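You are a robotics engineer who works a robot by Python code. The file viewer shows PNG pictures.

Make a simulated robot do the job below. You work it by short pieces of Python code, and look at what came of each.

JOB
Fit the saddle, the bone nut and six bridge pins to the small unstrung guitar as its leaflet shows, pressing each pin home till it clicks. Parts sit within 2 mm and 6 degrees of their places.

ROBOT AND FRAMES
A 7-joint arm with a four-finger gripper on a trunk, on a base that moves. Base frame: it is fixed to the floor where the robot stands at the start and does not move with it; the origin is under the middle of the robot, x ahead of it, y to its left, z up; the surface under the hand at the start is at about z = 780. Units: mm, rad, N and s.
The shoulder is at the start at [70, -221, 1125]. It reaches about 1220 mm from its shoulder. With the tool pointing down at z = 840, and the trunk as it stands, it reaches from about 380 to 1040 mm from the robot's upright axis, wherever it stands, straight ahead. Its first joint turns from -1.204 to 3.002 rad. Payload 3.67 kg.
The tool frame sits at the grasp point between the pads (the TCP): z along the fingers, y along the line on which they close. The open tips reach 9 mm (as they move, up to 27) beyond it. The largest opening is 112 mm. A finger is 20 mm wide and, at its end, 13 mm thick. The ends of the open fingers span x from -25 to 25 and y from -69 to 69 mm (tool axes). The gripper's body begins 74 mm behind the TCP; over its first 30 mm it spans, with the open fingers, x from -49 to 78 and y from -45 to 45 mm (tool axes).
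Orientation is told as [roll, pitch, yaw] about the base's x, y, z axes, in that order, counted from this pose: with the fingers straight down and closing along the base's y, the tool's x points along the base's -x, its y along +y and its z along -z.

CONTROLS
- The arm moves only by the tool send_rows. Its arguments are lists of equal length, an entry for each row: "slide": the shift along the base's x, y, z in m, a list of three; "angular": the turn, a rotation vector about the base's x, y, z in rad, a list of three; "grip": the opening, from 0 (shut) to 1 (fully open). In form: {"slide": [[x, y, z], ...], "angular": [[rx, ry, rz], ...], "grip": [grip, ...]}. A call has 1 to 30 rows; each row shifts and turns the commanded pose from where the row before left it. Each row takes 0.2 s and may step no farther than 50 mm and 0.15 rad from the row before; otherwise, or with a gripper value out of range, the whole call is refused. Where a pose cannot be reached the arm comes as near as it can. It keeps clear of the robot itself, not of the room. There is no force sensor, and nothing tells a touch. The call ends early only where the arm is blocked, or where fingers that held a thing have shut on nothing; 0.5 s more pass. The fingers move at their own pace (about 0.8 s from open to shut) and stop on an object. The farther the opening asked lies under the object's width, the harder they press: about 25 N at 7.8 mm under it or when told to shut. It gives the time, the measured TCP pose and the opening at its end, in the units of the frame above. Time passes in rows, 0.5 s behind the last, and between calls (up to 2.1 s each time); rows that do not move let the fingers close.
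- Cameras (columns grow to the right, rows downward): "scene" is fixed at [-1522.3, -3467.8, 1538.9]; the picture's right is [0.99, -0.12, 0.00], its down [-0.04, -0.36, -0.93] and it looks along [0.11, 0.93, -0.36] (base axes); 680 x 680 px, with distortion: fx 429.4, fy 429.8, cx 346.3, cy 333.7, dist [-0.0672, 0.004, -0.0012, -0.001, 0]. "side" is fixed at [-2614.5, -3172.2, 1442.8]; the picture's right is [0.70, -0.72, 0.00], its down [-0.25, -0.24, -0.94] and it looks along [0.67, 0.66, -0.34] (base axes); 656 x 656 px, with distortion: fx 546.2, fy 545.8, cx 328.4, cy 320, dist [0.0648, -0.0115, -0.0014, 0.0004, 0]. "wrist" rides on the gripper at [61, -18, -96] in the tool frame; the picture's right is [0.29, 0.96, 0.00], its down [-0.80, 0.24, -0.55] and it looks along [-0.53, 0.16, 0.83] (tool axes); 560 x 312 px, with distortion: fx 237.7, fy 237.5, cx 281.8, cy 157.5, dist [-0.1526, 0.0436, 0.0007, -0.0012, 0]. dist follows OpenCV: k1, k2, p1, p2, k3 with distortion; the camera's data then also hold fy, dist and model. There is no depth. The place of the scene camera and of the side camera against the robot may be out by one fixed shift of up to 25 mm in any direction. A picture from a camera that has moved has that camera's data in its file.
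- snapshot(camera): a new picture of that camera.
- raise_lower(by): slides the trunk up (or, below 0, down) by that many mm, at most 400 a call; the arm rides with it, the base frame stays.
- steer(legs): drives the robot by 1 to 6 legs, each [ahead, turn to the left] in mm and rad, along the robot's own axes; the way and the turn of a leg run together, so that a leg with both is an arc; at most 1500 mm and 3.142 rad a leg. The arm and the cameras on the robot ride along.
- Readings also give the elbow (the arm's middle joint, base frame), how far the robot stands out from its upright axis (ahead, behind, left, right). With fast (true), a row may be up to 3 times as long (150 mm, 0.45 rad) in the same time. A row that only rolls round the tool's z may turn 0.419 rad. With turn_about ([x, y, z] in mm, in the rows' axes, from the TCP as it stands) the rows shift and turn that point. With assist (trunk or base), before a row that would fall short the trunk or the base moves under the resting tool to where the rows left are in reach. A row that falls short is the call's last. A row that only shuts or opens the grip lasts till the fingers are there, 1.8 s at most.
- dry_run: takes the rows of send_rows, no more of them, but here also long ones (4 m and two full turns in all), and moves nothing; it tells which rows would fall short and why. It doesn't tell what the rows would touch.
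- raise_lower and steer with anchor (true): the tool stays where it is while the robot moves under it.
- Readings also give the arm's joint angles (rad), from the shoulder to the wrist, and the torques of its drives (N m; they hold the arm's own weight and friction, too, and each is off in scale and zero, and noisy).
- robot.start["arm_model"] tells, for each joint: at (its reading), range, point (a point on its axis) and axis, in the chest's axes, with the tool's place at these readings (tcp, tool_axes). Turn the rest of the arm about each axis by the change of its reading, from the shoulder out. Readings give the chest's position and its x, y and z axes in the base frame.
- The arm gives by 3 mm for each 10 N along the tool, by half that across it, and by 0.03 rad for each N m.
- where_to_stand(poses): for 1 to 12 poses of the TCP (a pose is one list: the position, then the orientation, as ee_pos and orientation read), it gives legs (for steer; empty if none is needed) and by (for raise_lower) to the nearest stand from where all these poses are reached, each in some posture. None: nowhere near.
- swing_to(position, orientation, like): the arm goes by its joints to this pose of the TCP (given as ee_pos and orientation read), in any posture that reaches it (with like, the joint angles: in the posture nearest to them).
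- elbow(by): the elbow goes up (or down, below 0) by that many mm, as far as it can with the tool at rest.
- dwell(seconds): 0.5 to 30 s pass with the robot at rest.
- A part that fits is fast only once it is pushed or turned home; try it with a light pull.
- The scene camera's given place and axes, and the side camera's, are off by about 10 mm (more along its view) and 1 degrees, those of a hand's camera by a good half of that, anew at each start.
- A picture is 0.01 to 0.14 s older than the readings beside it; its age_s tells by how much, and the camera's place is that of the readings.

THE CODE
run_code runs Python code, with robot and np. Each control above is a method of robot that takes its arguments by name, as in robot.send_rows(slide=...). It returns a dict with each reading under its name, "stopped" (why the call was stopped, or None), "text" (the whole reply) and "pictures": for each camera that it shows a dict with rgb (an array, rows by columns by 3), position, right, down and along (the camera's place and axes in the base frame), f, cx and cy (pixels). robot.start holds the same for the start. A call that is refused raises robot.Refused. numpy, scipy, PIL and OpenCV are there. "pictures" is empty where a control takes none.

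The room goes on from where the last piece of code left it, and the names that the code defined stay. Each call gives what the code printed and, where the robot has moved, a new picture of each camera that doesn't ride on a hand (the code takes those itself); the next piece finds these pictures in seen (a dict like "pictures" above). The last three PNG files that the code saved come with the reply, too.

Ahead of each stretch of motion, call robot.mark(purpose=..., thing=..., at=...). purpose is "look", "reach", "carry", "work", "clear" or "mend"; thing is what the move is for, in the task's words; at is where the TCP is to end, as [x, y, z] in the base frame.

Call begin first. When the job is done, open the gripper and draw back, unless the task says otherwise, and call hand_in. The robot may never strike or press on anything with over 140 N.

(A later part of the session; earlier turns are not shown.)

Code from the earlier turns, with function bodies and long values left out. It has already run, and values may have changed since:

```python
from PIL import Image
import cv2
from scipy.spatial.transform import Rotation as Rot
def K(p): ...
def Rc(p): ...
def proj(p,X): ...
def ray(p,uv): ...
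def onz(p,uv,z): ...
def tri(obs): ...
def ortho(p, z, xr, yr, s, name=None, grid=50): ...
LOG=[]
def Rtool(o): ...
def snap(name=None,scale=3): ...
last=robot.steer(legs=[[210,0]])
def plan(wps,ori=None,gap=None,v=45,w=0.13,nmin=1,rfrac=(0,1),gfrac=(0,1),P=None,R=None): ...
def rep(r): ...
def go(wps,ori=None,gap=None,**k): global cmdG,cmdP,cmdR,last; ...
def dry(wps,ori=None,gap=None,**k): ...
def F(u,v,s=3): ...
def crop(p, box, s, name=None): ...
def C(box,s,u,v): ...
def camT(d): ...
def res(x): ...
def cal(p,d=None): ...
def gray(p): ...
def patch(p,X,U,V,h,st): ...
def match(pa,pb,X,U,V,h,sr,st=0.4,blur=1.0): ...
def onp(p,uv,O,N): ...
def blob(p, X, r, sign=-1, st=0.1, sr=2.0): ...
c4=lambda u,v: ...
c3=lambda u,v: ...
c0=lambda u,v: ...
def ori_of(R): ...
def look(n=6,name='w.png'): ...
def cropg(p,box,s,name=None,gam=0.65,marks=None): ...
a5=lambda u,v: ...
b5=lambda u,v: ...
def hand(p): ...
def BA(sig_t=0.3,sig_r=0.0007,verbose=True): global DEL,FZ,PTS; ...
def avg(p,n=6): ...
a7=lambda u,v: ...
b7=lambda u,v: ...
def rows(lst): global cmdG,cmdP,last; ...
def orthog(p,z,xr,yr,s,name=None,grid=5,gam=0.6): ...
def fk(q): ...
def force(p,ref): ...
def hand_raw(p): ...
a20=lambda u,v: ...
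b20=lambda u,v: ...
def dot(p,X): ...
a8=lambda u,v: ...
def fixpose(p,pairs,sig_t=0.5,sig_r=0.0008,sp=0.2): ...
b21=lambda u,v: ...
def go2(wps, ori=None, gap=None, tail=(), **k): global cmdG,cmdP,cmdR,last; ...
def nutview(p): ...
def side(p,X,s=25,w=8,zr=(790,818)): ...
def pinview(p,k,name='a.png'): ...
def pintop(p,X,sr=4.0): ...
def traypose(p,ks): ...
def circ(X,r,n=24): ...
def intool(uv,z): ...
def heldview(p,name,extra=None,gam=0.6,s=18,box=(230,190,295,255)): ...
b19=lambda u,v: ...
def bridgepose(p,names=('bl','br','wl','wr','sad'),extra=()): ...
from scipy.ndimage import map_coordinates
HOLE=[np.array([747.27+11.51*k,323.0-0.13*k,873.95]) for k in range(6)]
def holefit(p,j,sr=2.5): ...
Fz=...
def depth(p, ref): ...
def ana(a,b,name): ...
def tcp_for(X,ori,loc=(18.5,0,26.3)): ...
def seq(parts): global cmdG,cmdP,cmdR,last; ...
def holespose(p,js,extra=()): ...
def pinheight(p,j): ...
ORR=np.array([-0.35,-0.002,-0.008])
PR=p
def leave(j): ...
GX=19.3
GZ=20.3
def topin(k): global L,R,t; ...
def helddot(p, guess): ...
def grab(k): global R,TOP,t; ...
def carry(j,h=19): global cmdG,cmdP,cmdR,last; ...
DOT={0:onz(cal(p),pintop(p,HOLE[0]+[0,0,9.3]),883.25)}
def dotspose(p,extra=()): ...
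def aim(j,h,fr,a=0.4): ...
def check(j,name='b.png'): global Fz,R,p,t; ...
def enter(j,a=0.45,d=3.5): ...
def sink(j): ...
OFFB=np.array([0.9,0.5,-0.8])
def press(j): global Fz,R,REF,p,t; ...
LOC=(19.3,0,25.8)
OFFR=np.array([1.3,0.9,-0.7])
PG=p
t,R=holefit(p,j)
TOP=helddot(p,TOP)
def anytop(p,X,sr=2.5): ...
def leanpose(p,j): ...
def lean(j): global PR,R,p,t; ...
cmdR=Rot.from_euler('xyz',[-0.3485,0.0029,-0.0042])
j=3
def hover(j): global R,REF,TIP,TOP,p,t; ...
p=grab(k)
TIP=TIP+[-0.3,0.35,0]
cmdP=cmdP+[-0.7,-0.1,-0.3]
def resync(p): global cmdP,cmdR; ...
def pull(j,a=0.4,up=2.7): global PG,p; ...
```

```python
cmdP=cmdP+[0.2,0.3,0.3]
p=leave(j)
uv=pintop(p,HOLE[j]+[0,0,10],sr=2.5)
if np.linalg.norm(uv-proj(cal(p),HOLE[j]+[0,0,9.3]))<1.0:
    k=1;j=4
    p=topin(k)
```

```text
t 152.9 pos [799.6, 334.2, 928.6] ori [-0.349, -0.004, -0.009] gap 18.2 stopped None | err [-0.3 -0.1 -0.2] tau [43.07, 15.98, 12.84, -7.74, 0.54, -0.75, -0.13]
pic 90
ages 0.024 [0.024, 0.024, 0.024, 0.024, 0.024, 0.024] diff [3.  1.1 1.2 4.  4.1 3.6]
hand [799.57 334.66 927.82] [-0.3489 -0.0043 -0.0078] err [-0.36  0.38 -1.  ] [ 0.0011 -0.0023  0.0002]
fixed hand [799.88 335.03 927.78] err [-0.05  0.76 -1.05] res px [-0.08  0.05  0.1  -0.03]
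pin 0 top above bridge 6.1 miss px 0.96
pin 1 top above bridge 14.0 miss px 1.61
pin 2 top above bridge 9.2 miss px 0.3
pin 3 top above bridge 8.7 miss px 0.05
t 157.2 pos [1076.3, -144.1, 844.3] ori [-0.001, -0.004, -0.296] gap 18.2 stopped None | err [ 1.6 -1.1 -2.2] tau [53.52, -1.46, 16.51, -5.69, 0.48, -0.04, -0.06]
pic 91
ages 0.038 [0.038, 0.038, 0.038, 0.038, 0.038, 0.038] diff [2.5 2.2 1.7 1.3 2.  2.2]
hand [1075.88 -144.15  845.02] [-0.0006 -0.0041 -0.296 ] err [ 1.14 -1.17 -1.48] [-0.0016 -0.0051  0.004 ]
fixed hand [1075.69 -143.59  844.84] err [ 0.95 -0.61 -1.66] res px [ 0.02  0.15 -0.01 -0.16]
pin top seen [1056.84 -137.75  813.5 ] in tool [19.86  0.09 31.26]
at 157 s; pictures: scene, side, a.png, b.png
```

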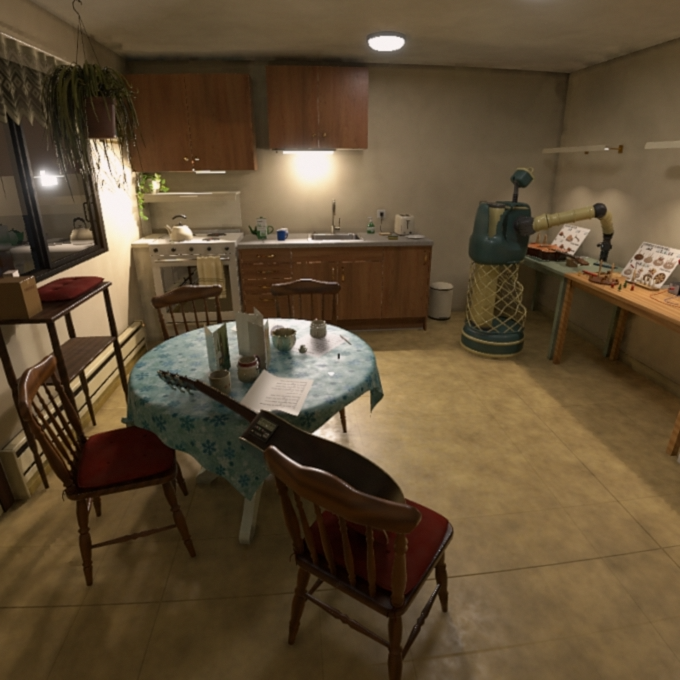

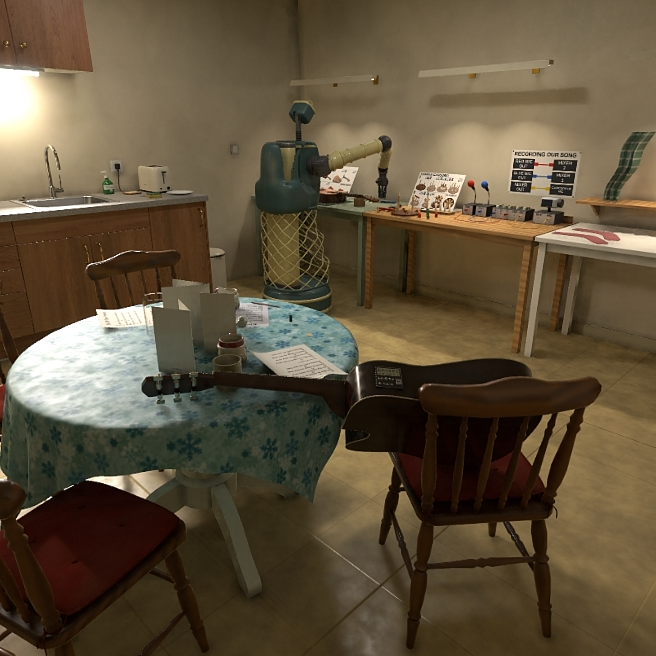

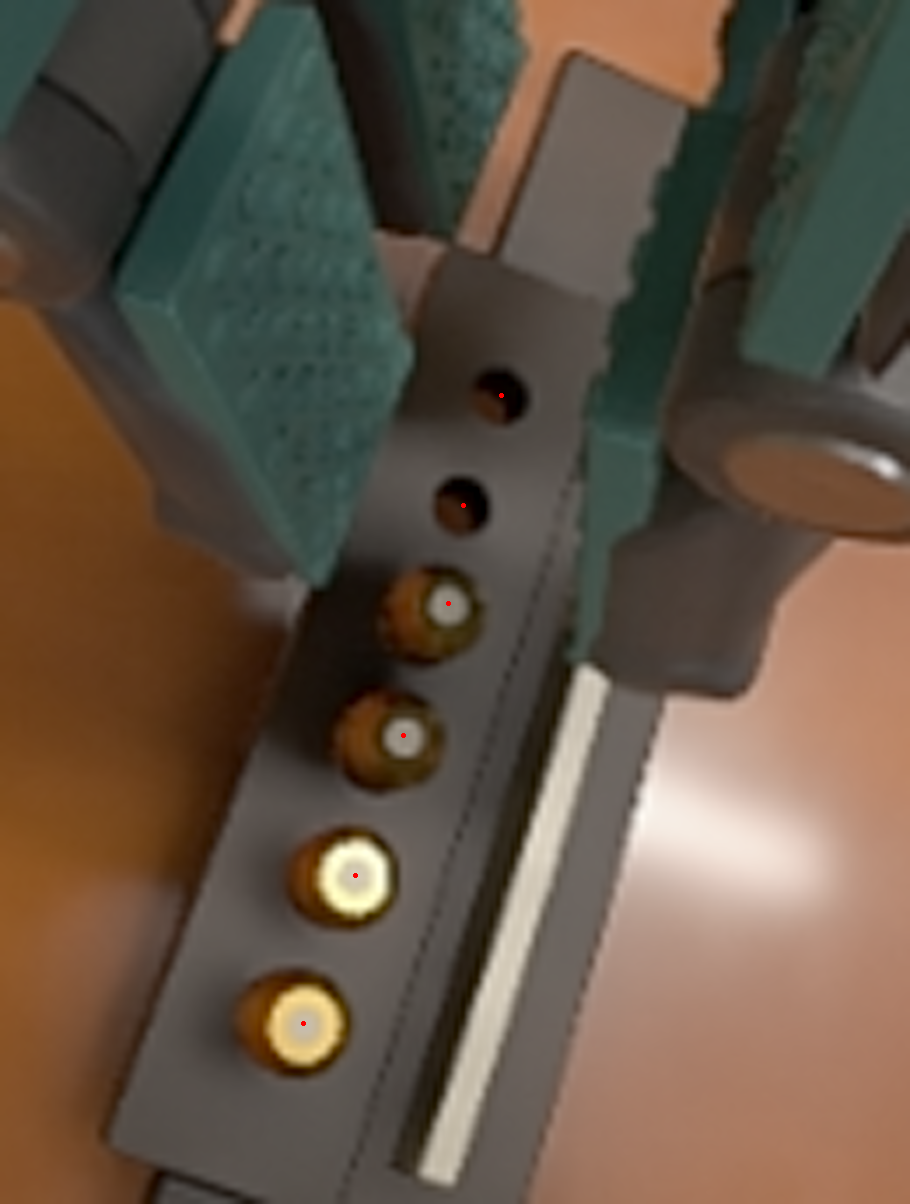

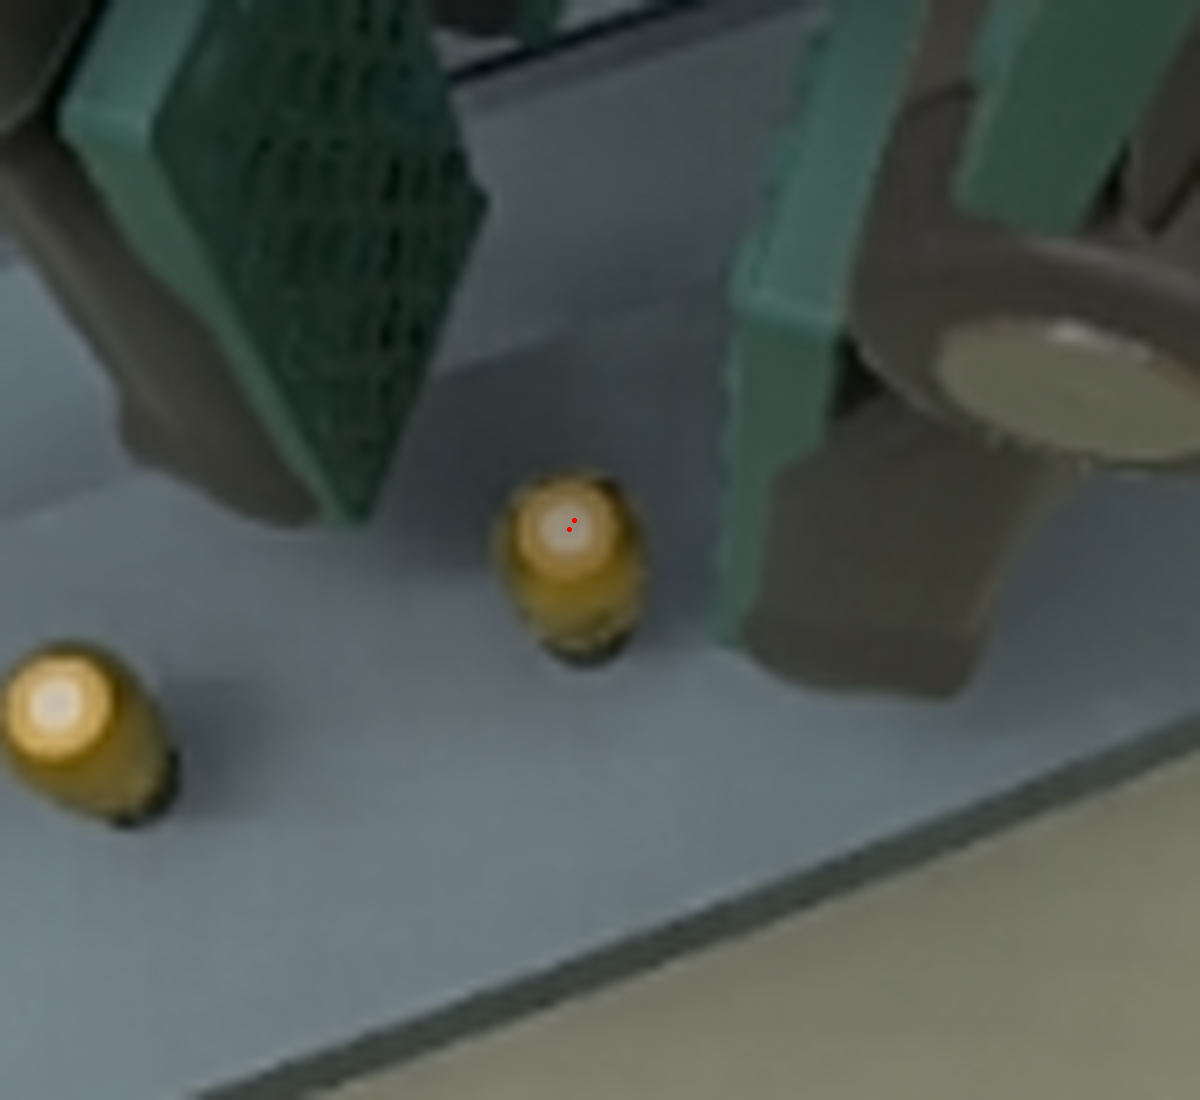

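```python
ids=[i for i,q in enumerate(LOG) if abs(q['ee'][1]-325)<20 and q['ee'][2]<960 and i>25]
for i in ids:
    q=LOG[i];cq=cal(q);im=q.get('rgbf',q['rgb']).astype(float)[...,1]
    out=[]
    for x in (742,750,760,770):
        if x>q['ee'][0]-36: continue
        ys=np.arange(302,315,0.05);X=np.stack([np.full((5,len(ys)),x)+np.arange(-2,3)[:,None]*0.6,np.tile(ys,(5,1)),np.full((5,len(ys)),882.)],-1)
        uv=proj(cq,X)
        if uv[...,1].min()<1: continue
        v=map_coordinates(im,[uv[...,1],uv[...,0]],order=1).mean(0);g=np.gradient(cv2.GaussianBlur(v[None],(0,0),4)[0])
        out.append((x,round(ys[g.argmax()],2),round(ys[g.argmin()],2)))
    print(i,np.round(q['ee']),round(q['ori'][0],2),'hfix' in q,[tuple(map(float,o)) for o in out])
ims=[]
for i in (68,79,90):
    orthog(LOG[i],882,(732,775),(298,330),14,'t.png');ims.append(np.array(Image.open('t.png').convert('RGB')))
Image.fromarray(np.hstack(ims)).save('a.png')
```

```text
34 [763. 322. 933.] 0.0 True []
35 [766. 321. 927.] 0.0 True []
36 [765. 322. 923.] 0.0 True []
37 [765. 322. 918.] 0.0 True []
38 [766. 323. 909.] 0.0 True []
39 [765. 323. 909.] -0.0 True []
40 [766. 322. 908.] -0.0 True []
41 [766. 321. 912.] -0.0 True []
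42 [765. 323. 918.] -0.0 True []
43 [764. 322. 913.] -0.0 True []
44 [765. 323. 912.] -0.0 True []
45 [765. 322. 910.] -0.0 True []
46 [765. 322. 910.] -0.0 True []
47 [766. 323. 909.] -0.0 True []
48 [766. 330. 912.] -0.27 True []
49 [765. 329. 907.] -0.27 True []
50 [766. 331. 908.] -0.27 True []
51 [766. 330. 910.] -0.27 True []
52 [767. 330. 904.] -0.35 True []
53 [767. 330. 904.] -0.35 False []
54 [766. 332. 906.] -0.35 False []
55 [768. 336. 927.] -0.35 True []
58 [776. 323. 943.] 0.0 True []
59 [776. 323. 924.] 0.0 True []
60 [776. 322. 922.] 0.0 True []
61 [777. 323. 920.] 0.0 True []
62 [779. 322. 910.] 0.0 True [(742.0, 307.05, 310.05)]
63 [779. 332. 909.] -0.35 True [(742.0, 308.95, 311.6)]
64 [777. 331. 904.] -0.35 True []
65 [777. 331. 904.] -0.35 False []
66 [777. 331. 904.] -0.35 False []
67 [778. 333. 908.] -0.35 False [(742.0, 308.55, 311.45)]
68 [778. 334. 928.] -0.35 True []
71 [789. 322. 944.] -0.0 True [(742.0, 308.55, 311.45), (750.0, 308.7, 311.45)]
72 [788. 322. 926.] -0.0 True [(742.0, 308.9, 311.6), (750.0, 308.85, 311.7)]
73 [789. 323. 920.] -0.01 True [(742.0, 308.75, 311.6), (750.0, 308.9, 311.65)]
74 [789. 323. 920.] -0.01 True [(742.0, 308.4, 311.3), (750.0, 308.5, 311.3)]
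75 [789. 323. 909.] -0.0 True [(742.0, 308.15, 311.05), (750.0, 308.25, 311.05)]
76 [788. 331. 909.] -0.35 True [(742.0, 307.6, 310.45), (750.0, 307.35, 310.2)]
77 [789. 330. 904.] -0.34 False [(742.0, 308.05, 310.95), (750.0, 307.9, 310.8)]
78 [790. 331. 908.] -0.35 False [(742.0, 308.25, 311.25), (750.0, 308.05, 311.1)]
79 [788. 334. 931.] -0.35 True [(742.0, 309.15, 312.05), (750.0, 309.05, 311.95)]
82 [801. 320. 943.] -0.0 True [(750.0, 308.8, 311.6), (760.0, 308.75, 311.7)]
83 [800. 322. 925.] -0.0 True [(750.0, 308.8, 311.55), (760.0, 308.8, 311.65)]
84 [800. 322. 920.] -0.0 True [(750.0, 308.9, 311.7), (760.0, 308.95, 311.75)]
85 [798. 323. 919.] -0.0 True [(750.0, 307.45, 310.5), (760.0, 307.5, 310.55)]
86 [802. 322. 909.] 0.0 True [(750.0, 307.35, 310.45), (760.0, 307.2, 310.35)]
87 [802. 331. 912.] -0.35 True [(750.0, 308.1, 310.95), (760.0, 307.85, 310.75)]
88 [802. 332. 904.] -0.35 False [(750.0, 307.65, 310.4), (760.0, 307.4, 310.15)]
89 [801. 332. 906.] -0.35 False [(750.0, 307.45, 310.2), (760.0, 307.2, 309.95)]
90 [800. 334. 929.] -0.35 True [(742.0, 307.75, 310.6), (750.0, 307.5, 310.35), (760.0, 307.35, 310.1)]
at 157 s; pictures: t.png, a.png
```

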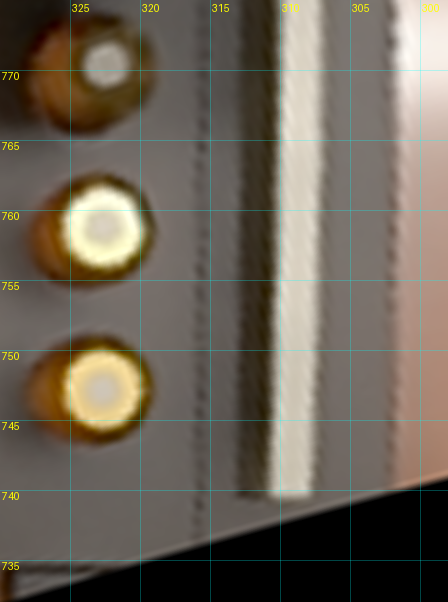

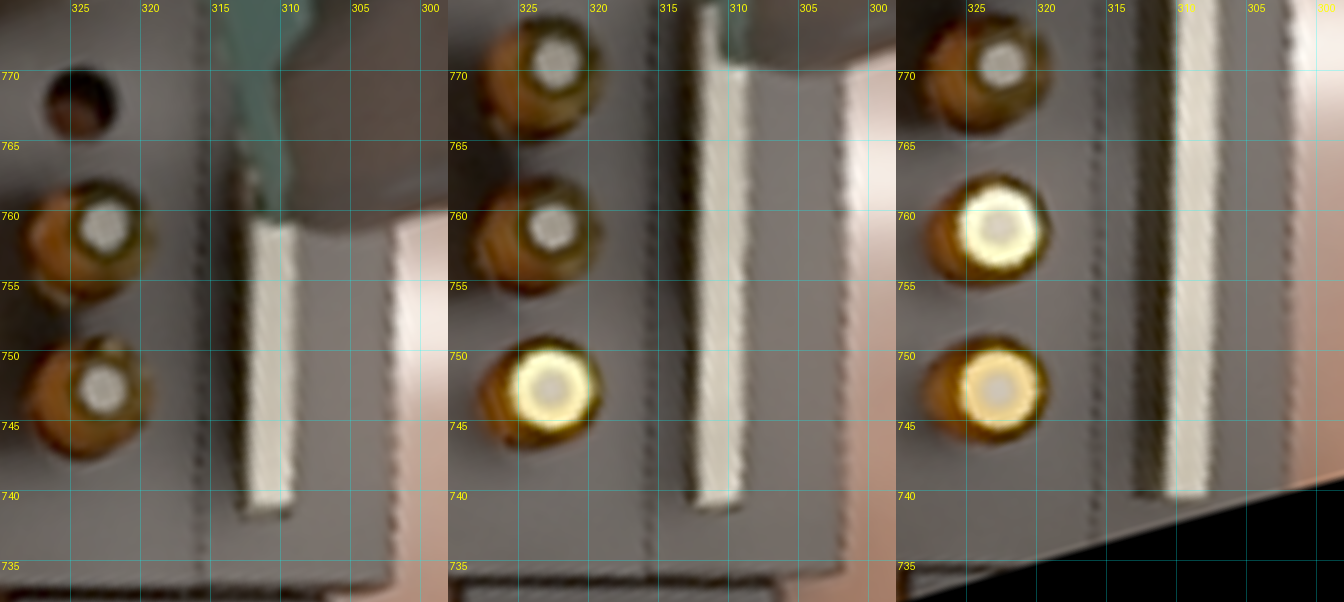

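```python
for i in range(0,34): print(i,np.round(LOG[i]['ee']),np.round(LOG[i]['ori'],2),LOG[i]['gap'],'hfix' in LOG[i])
ims=[]
for i in (84,85,79,90):
    orthog(LOG[i],873.95,(735,770),(300,320),16,'t.png');ims.append(np.array(Image.open('t.png').convert('RGB')))
Image.fromarray(np.hstack(ims)).save('a.png');import os;os.remove('t.png')
```

```text
0 [ 630.   80. 1132.] [ 0. -0.  0.] 111.8 True
1 [ 837.   84. 1133.] [-0. -0.  0.] 111.8 True
2 [ 931.  399. 1061.] [ 0.   -0.4   0.12] 111.8 True
3 [1036.  215. 1036.] [-0.   -0.29 -0.1 ] 111.8 True
4 [1079. -136.  900.] [ 0.01 -0.   -0.75] 100.6 True
5 [1097. -125.  835.] [ 0.    0.   -1.23] 22.0 True
6 [1097. -126.  817.] [ 0.    0.   -1.23] 13.4 False
7 [1097. -126.  817.] [ 0.    0.   -1.23] 13.4 True
8 [1097. -125.  814.] [ 0.    0.   -1.23] 3.2 True
9 [1096. -126.  850.] [ 0.    0.   -1.23] 3.2 True
10 [812. 268. 960.] [ 0.    0.   -0.02] 3.2 True
11 [778. 309. 906.] [ 0.  0. -0.] 3.2 True
12 [777. 308. 906.] [ 0.01  0.   -0.01] 3.2 False
13 [777. 309. 906.] [ 0.    0.   -0.01] 3.2 True
14 [776. 309. 903.] [ 0.    0.   -0.01] 3.2 False
15 [776. 309. 903.] [ 0.    0.   -0.01] 3.2 False
16 [776. 309. 903.] [ 0.    0.   -0.01] 3.2 True
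17 [774. 309. 905.] [ 0.  0. -0.] 3.2 False
18 [777. 308. 902.] [ 0.  0. -0.] 3.2 False
19 [775. 308. 934.] [ 0.    0.   -0.01] 17.9 True
20 [1128. -219.  829.] [ 0.   -0.   -1.22] 17.9 True
21 [1130. -218.  815.] [-0.   -0.   -1.22] 17.9 True
22 [1131. -218.  813.] [-0.   -0.   -1.22] 6.2 False
23 [ 812. -229.  944.] [-0.   -0.   -0.01] 6.2 True
24 [ 780. -215.  909.] [-0.   -0.   -0.01] 6.2 False
25 [ 782. -217.  904.] [-0.   -0.   -0.01] 6.2 False
26 [ 781. -216.  903.] [-0.   -0.   -0.01] 6.2 False
27 [ 779. -215.  900.] [ 0.   -0.   -0.01] 6.2 False
28 [ 782. -215.  900.] [ 0.   -0.   -0.01] 6.2 False
29 [ 782. -214.  930.] [ 0.   -0.   -0.01] 18.3 False
30 [1114. -250.  847.] [-0.  -0.  -0.3] 18.3 True
31 [1113. -249.  835.] [-0.  -0.  -0.3] 18.3 True
32 [1114. -248.  834.] [-0.   0.  -0.3] 8.1 True
33 [1114. -250.  864.] [-0.   0.  -0.3] 8.1 False
at 157 s; pictures: a.png
```

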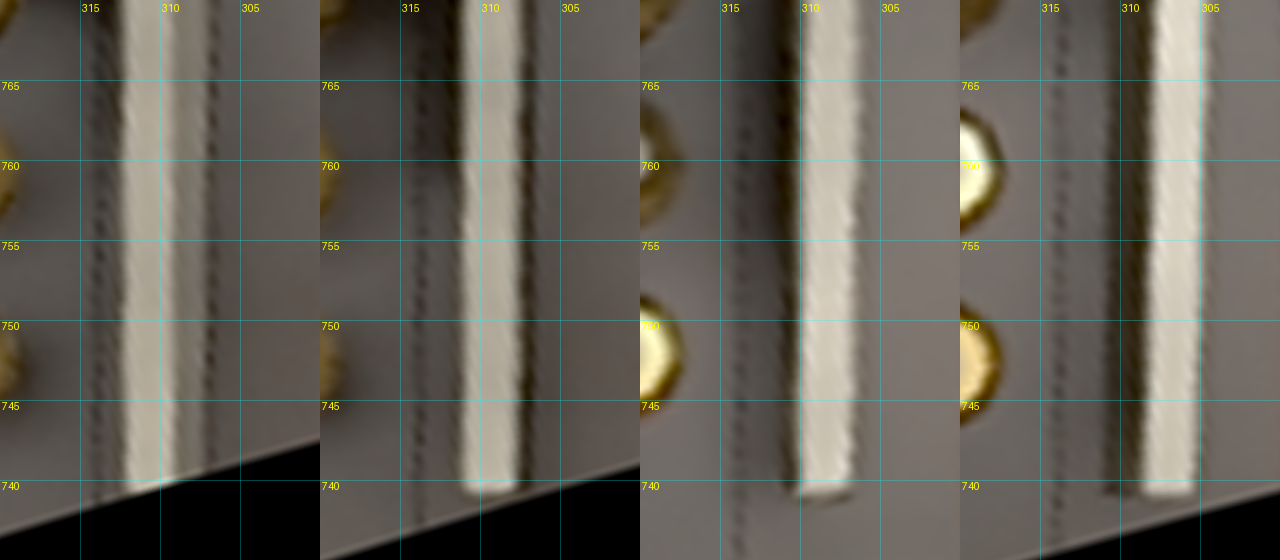

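```python
def crown(q,xs=(742,750,760,770,780,790,800,810),lim=36):
    cq=cal(q);im=q.get('rgbf',q['rgb']).astype(float)[...,1];out=[]
    for x in xs:
        if x>q['ee'][0]-lim: continue
        ys=np.arange(302,315,0.05);X=np.stack([np.full((5,len(ys)),x)+np.arange(-2,3)[:,None]*0.6,np.tile(ys,(5,1)),np.full((5,len(ys)),882.)],-1)
        uv=proj(cq,X)
        if uv[...,1].min()<1: continue
        v=map_coordinates(im,[uv[...,1],uv[...,0]],order=1).mean(0);g=np.gradient(cv2.GaussianBlur(v[None],(0,0),4)[0])
        a,b=ys[g.argmax()],ys[g.argmin()];out.append((x,round(float((a+b)/2-(308.8-0.0113*(x-750))),2),round(float(b-a),2)))
    print('crown off slot centre (x, off, width)',out)
p=grab(k);heldview(p,'a.png',s=10)
if 7.5<last['finger_gap']<8.8 and abs(TOP[0]-GX)<1.2 and abs(TOP[2]-GZ)<1.1: hover(j);crown(p)
```

```text
t 159.0 pos [1075.5, -143.6, 833.4] ori [0.0, -0.002, -0.296] gap 7.9 stopped None | err [ 1.  -0.7 -1.7] tau [53.77, -2.08, 15.59, -5.01, 0.41, 0.01, -0.02]
pic 92
ages 0.043 [0.043, 0.043, 0.043, 0.043, 0.043, 0.043] diff [1.3 2.3 2.5 1.9 1.1 1.2]
hand [1075.27 -143.48  833.35] [-0.0008 -0.0021 -0.2967] err [ 0.73 -0.61 -1.79] [-0.0018 -0.0031  0.0033]
fixed hand [1075.35 -143.79  833.28] err [ 0.82 -0.91 -1.86] res px [-0.01  0.  ]
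top by pose [19.57138687  0.43547236 19.7341696 ]
top by dot [18.67138687 -0.3        19.7341696 ]
t 163.7 pos [812.0, 321.6, 940.9] ori [-0.001, -0.001, -0.006] gap 7.9 stopped None | err [ 0.9 -0.4 -3.1] tau [45.12, 13.42, 14.93, -6.92, 0.46, -0.06, -0.08]
pic 93
ages 0.025 [0.025, 0.025, 0.025, 0.025, 0.025, 0.025] diff [2.8 3.1 3.7 1.8 1.6 1.3]
hand [811.88 322.04 941.67] [-0.0005 -0.0017 -0.0066] err [ 0.8   0.06 -2.31] [0.0025 0.0003 0.0014]
hole seen [792.91 321.93 873.95] score 1177
fixed hand [812.24 322.56 941.82] err [ 1.16  0.58 -2.17] res px [0.01 0.01]
[18.72138687 -0.025      19.7341696 ]
1 [758.715 322.705 883.25 ] [758.85 322.8  883.25]
2 [770.325 322.575 883.25 ] [770.38 322.6  883.25]
3 [781.735 322.545 883.25 ] None
crown off slot centre (x, off, width) [(760, -0.29, 3.0), (770, -0.3, 2.95)]
at 164 s; pictures: scene, side, a.png, b.png
```

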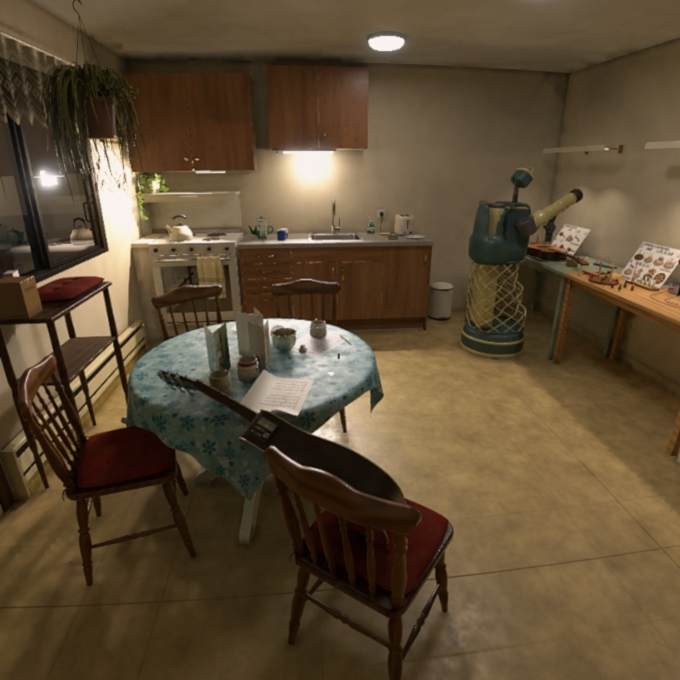

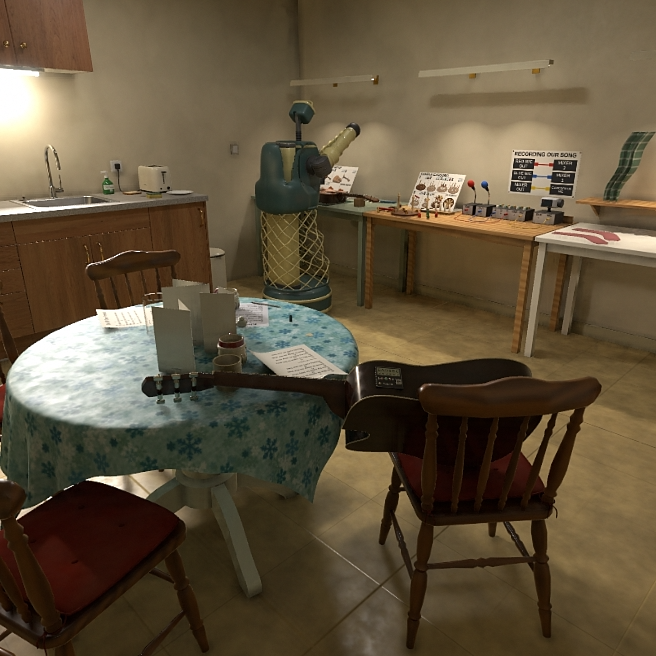

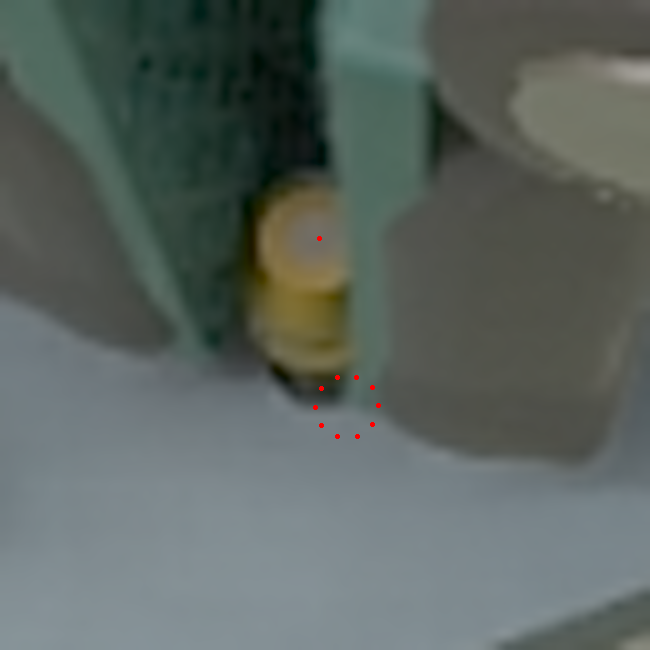

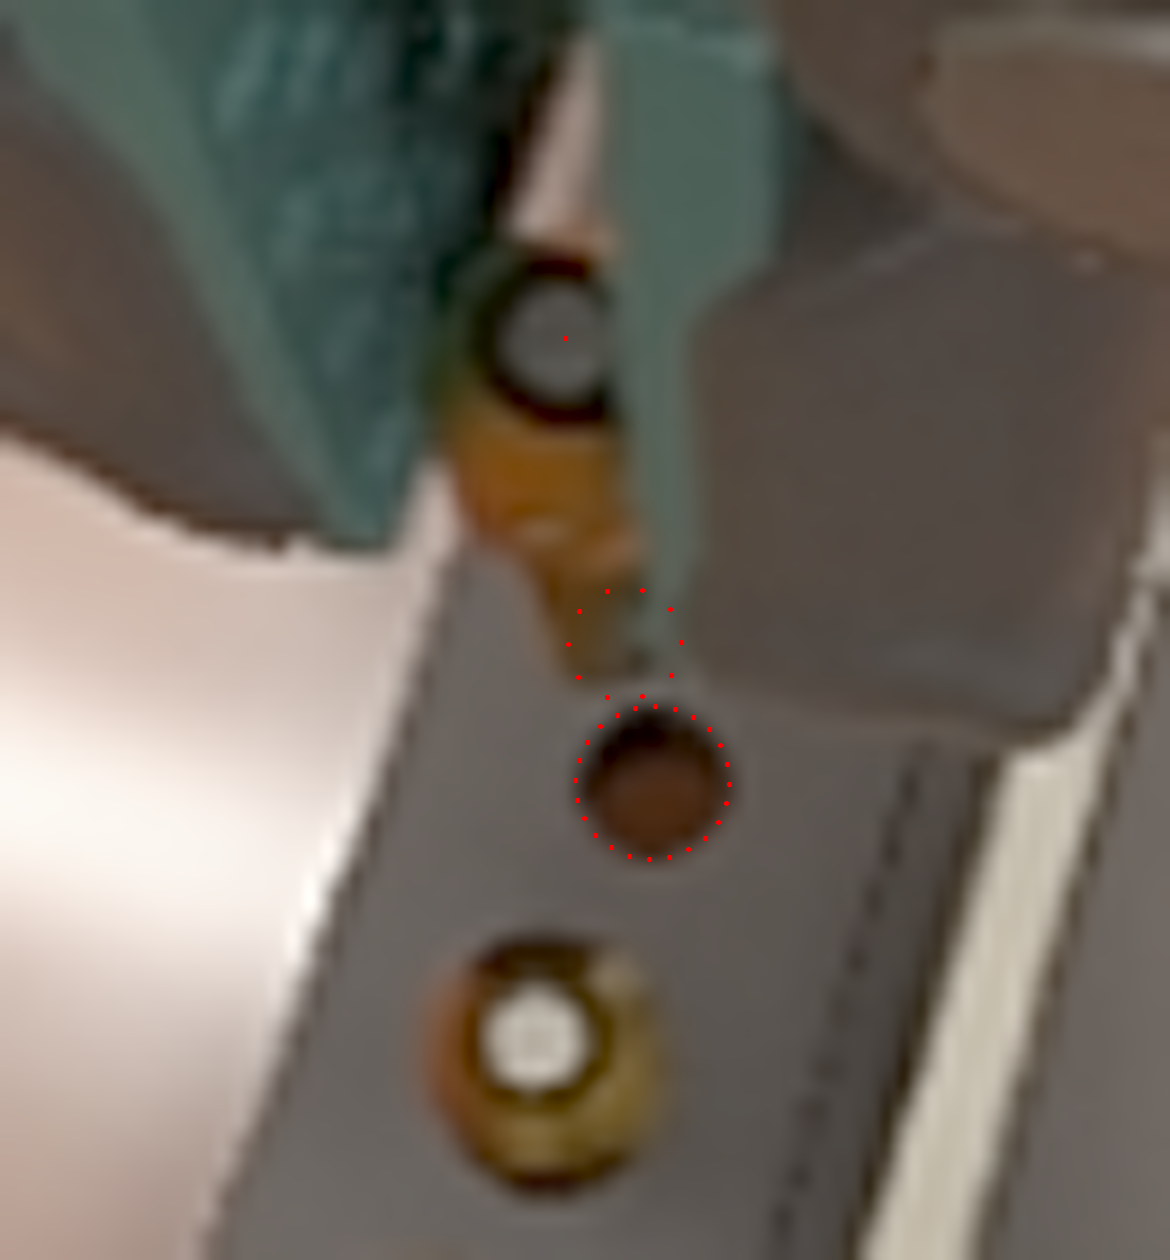

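```python
cmdP=cmdP+[0,0,-0.6]
def sink(j):
    T=np.array([HOLE[j][0]+TOP[0],HOLE[j][1]-0.15,912.0])-OFFB
    seq([(T,None,None,(.3,.35,.25,.1)),(None,None,15,(.5,.5)),(np.array([HOLE[j][0]+19.2,HOLE[j][1]+0.1,921.0])-OFFB,None,None,(.45,.55))])
DOT[3]=np.array([781.8,322.57,883.25]);TIP=TIP+[-0.2,0.4,0]
def dotspose(p,extra=()):
    p.pop('hfix',None);pr=list(extra)
    for k,X in DOT.items():
        if proj(cal(p),X)[1]>10 and k>=j-3 and k<j: pr.append((X,pintop(p,X,sr=3)))
    return fixpose(p,pr,sig_t=0.7,sig_r=0.001,sp=0.15)
aim(j,2.2,(.25,.35,.27,.13));check(j)
```

```text
t 165.0 pos [812.9, 322.1, 926.3] ori [-0.001, -0.001, -0.006] gap 7.9 stopped None | err [ 2.2  0.7 -1.2] tau [44.6, 12.19, 15.03, -6.84, 0.51, -0.04, -0.11]
pic 94
ages 0.045 [0.045, 0.045, 0.045, 0.045, 0.045, 0.045] diff [3.7 1.1 2.5 1.4 2.4 2.5]
hand [812.39 321.21 926.4 ] [-0.0002 -0.0013 -0.0067] err [ 1.66 -0.24 -1.12] [0.0028 0.0007 0.0013]
fixed hand [812.25 321.98 925.76] err [ 1.52  0.54 -1.76] res px [ 0.05  0.25  0.03 -0.27 -0.06  0.01]
F [ 0.3 -0.8  0.9] tip-hole [0.49 0.03 1.55]
at 165 s; pictures: scene, side, b.png
```

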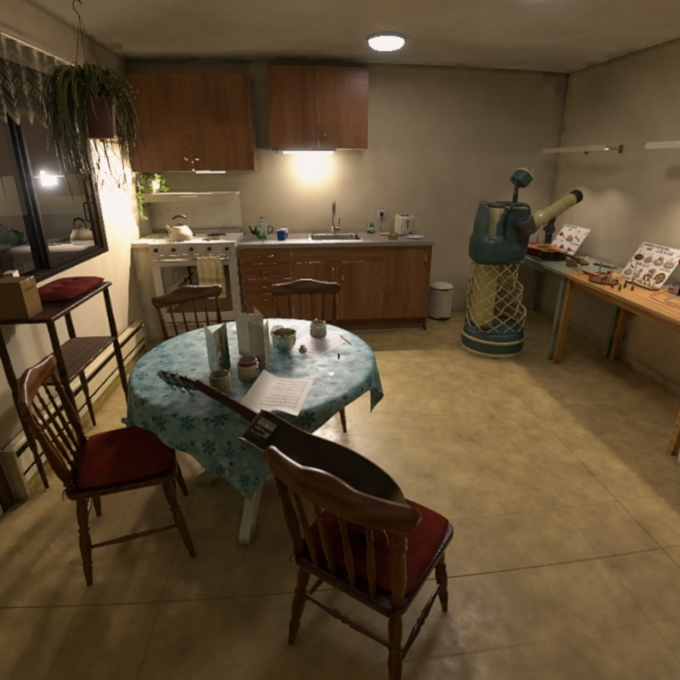

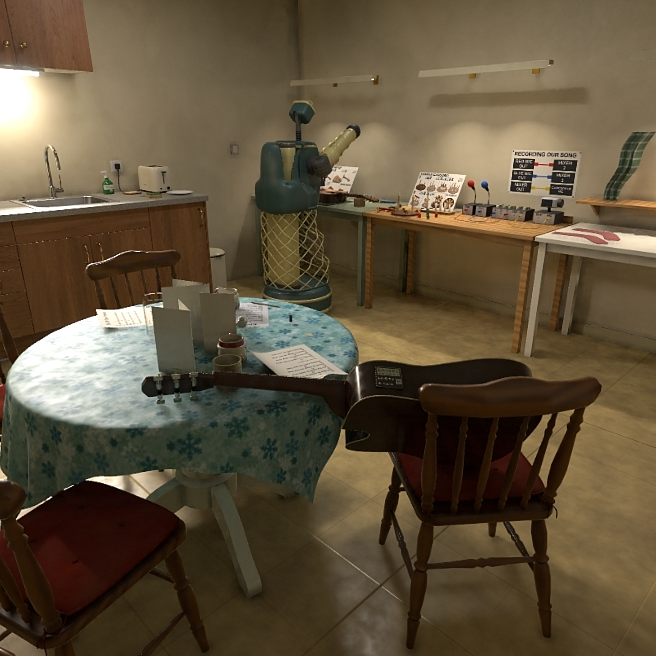

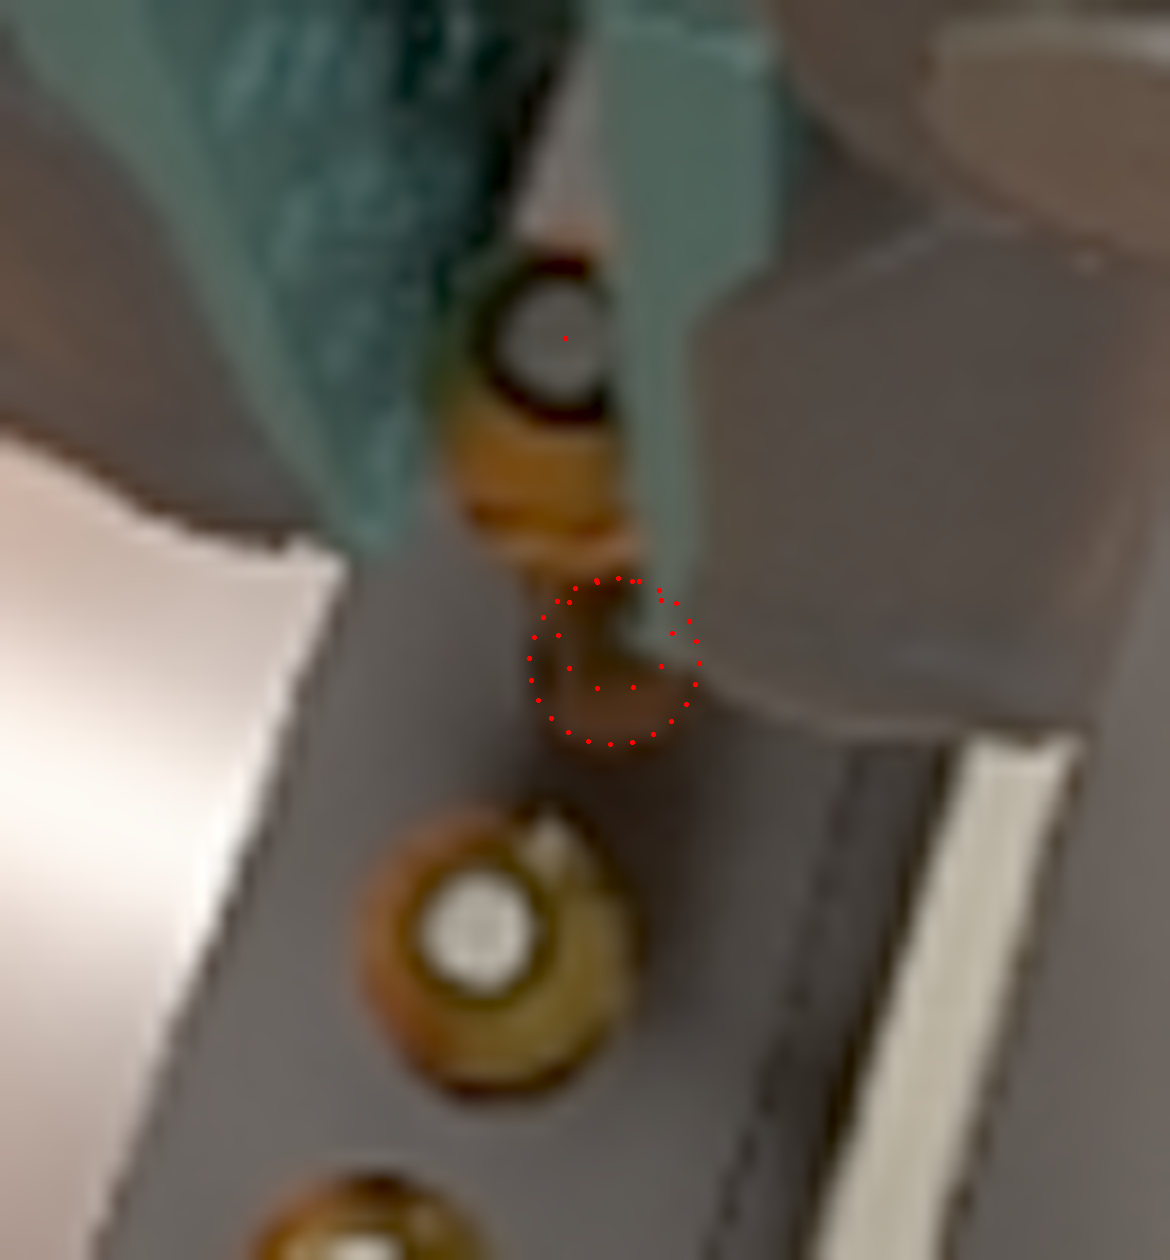

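```python
cmdP=cmdP+[0.15,0,-0.3]
enter(j,a=0.6);check(j,'a.png')
if Fz[2]<3.5 and (t+R@TIP-HOLE[j])[2]<-2.2:
    sink(j);check(j,None);pinheight(p,j);crown(p)
    cropg(p,(215,175,305,265),12,'b.png',gam=0.6,marks=proj(cal(p),[HOLE[j]+[0,0,z] for z in(0,9.3,15)]))
```

```text
t 166.0 pos [812.3, 321.3, 921.2] ori [-0.001, -0.001, -0.006] gap 7.9 stopped None | err [ 1.7 -0.1 -0.7] tau [45.88, 12.52, 14.81, -5.59, 0.53, -0.12, 0.01]
pic 95
ages 0.032 [0.032, 0.032, 0.032, 0.032, 0.032, 0.032] diff [9.4 6.1 6.2 6.4 7.9 7.9]
hand [811.81 321.77 920.86] [-0.0011 -0.0017 -0.0058] err [ 1.23  0.33 -1.05] [0.0019 0.0003 0.0022]
fixed hand [812.34 321.79 921.57] err [ 1.76  0.35 -0.34] res px [ 0.1  -0.12  0.01  0.16 -0.12 -0.02]
F [ 1.6  0.6 -0.2] tip-hole [ 0.6  -0.24 -2.65]
t 168.2 pos [812.5, 321.4, 923.1] ori [0.0, -0.009, -0.008] gap 14.9 stopped None | err [ 0.9 -0.7  1.3] tau [44.36, 11.3, 14.66, -6.86, 0.59, -0.09, -0.15]
pic 96
ages 0.039 [0.039, 0.039, 0.039, 0.039, 0.039, 0.039] diff [5.  3.  3.3 1.9 2.2 5.4]
hand [811.88 321.64 922.75] [ 0.0008 -0.0085 -0.007 ] err [ 0.27 -0.44  0.95] [ 0.0038 -0.0065  0.001 ]
fixed hand [812.44 322.19 922.81] err [0.83 0.11 1.01] res px [-0.    0.01  0.    0.    0.01 -0.  ]
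F [ 0.5 -1.   1.7] tip-hole [ 1.04  0.28 -1.53]
pin 4 top above bridge 18.2 miss px 0.15
crown off slot centre (x, off, width) [(760, -0.36, 2.95), (770, -0.3, 2.95)]
at 168 s; pictures: scene, side, a.png, b.png
```

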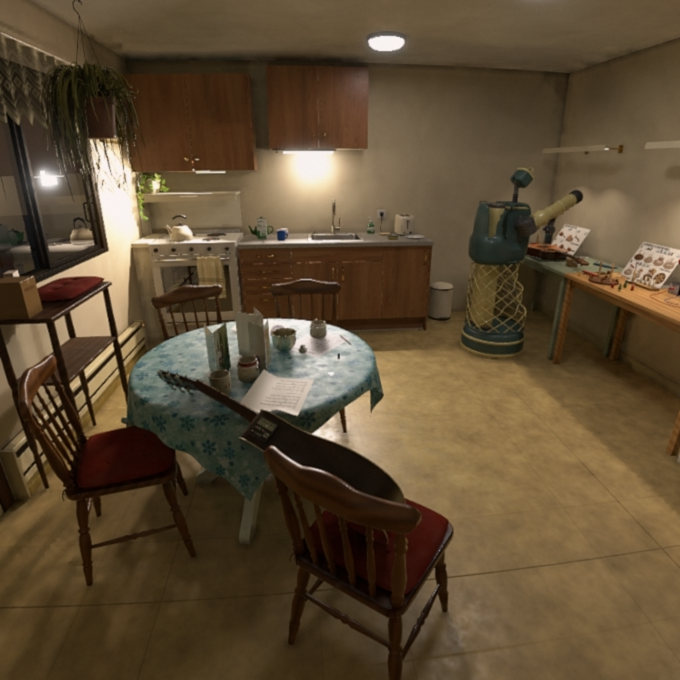

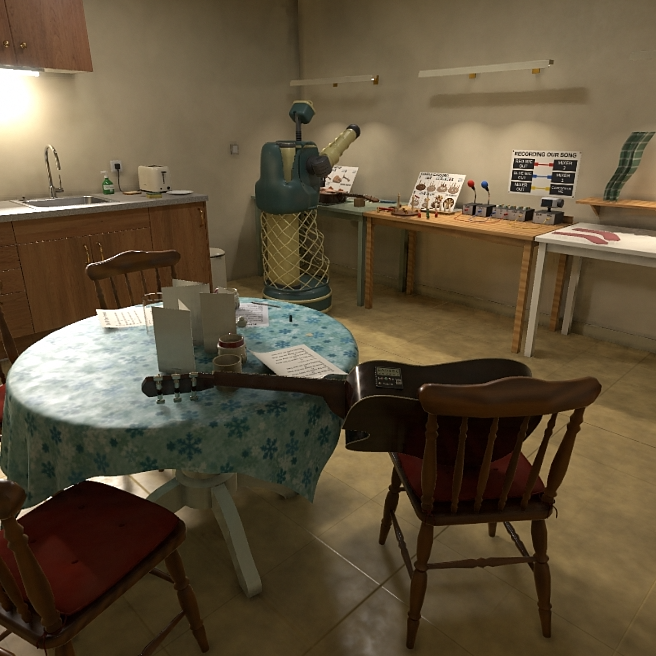

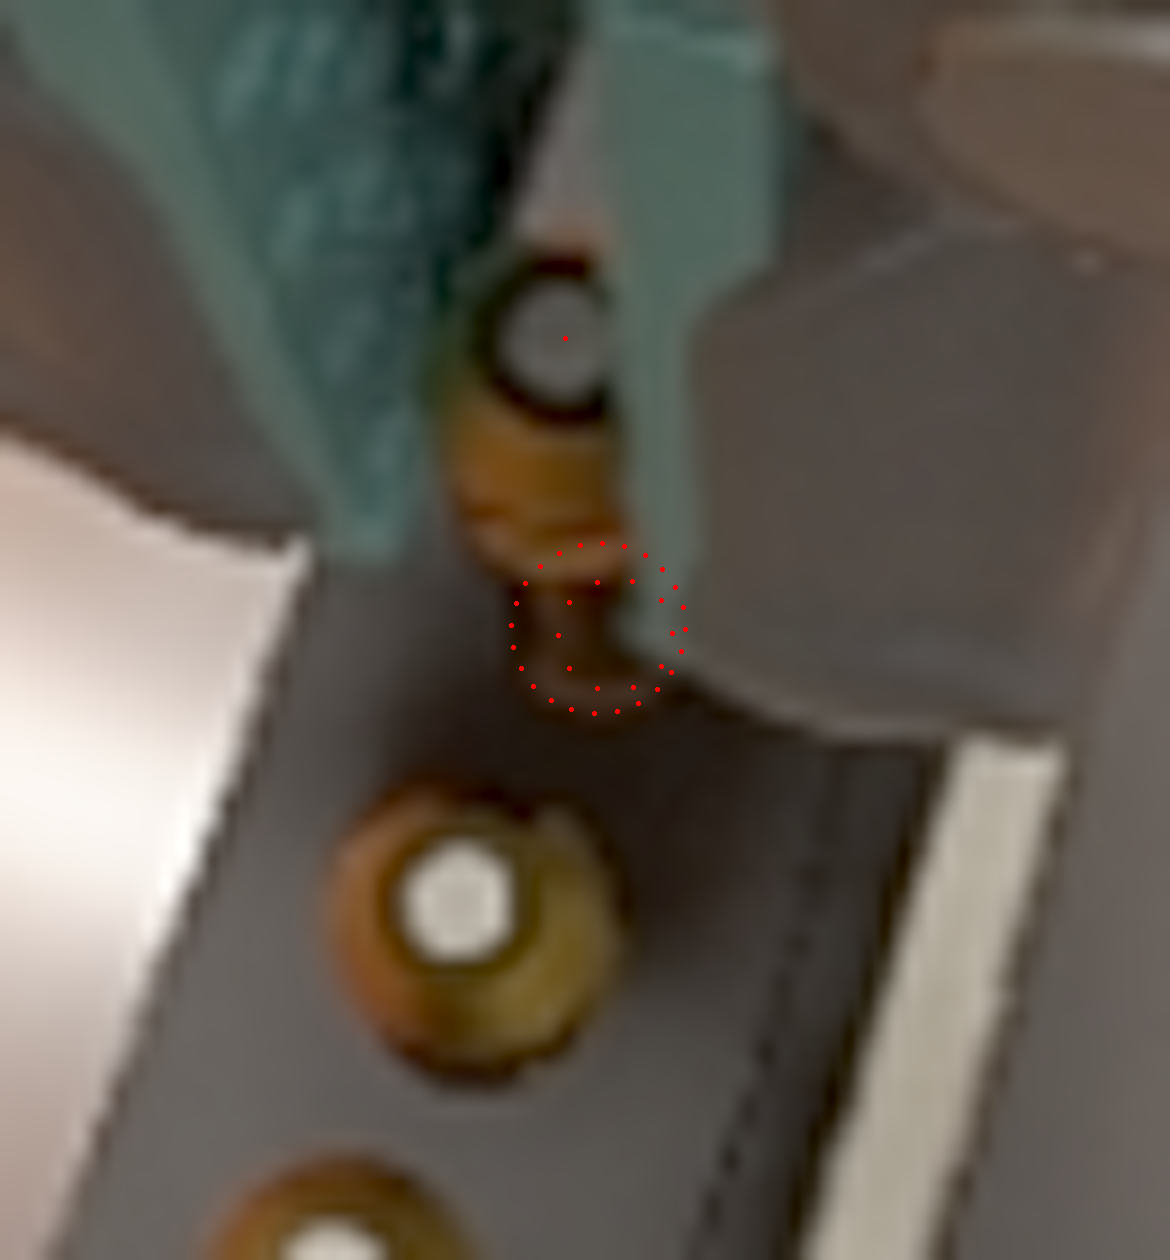

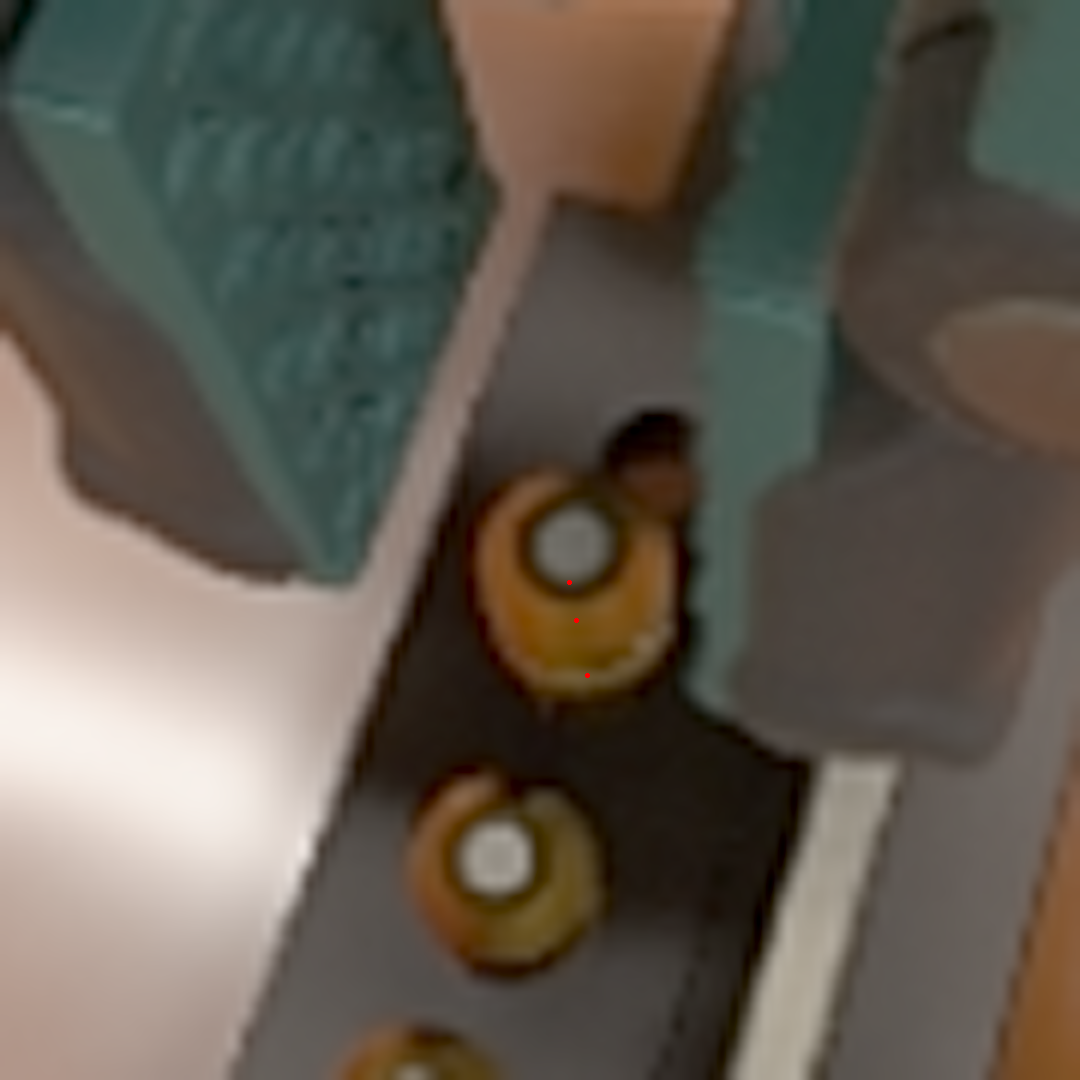

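```python
cmdP=cmdP+[0.1,-0.1,0.8]
press(j);crown(p)
if t[2]<911 and Fz[2]>13: lean(j);crown(p)
```

```text
t 170.2 pos [812.0, 321.4, 908.8] ori [0.003, 0.001, -0.01] gap 0.3 stopped None | err [ 0.4 -0.7  7.1] tau [38.01, 9.85, 8.22, -3.31, -0.38, -0.03, -0.1]
pic 97
ages 0.045 [0.045, 0.045, 0.045, 0.045, 0.045, 0.045] diff [3.  2.6 1.6 1.1 1.3 1.4]
hand [812.47 321.56 909.07] [ 0.0039  0.0001 -0.0096] err [ 0.86 -0.57  7.37] [ 0.0069  0.0021 -0.0016]
fixed hand [812.71 321.57 907.65] err [ 1.1  -0.56  5.95] res px [-0.09  0.27  0.09 -0.29 -0.01  0.  ]
F [-2.2  1.3 14.1] fk z 909.6058904016239
crown off slot centre (x, off, width) [(760, -0.19, 3.1), (770, -0.15, 3.05)]
t 171.8 pos [812.3, 330.0, 911.0] ori [-0.347, -0.001, -0.006] gap 13.9 stopped None | err [ 1.  -0.7  0.1] tau [43.73, 15.5, 13.0, -8.17, 0.4, -0.63, 0.03]
pic 98
ages 0.05 [0.05, 0.05, 0.05, 0.05, 0.05, 0.05] diff [4.  1.5 3.8 2.7 3.1 3.2]
hand [812.01 330.5  910.26] [-0.3462 -0.0012 -0.0065] err [ 0.68 -0.17 -0.67] [0.0038 0.0008 0.0015]
fixed hand [812.71 331.06 909.47] err [ 1.38  0.38 -1.46] res px [ 0.17 -0.22 -0.07  0.14 -0.05  0.09]
pin 4 top above bridge 9.2 miss px 0.49
tips-hole [ 0.07 -0.05 11.22]
crown off slot centre (x, off, width) [(760, -0.14, 2.9), (770, -0.12, 2.9)]
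at 172 s; pictures: scene, side, a.png
```

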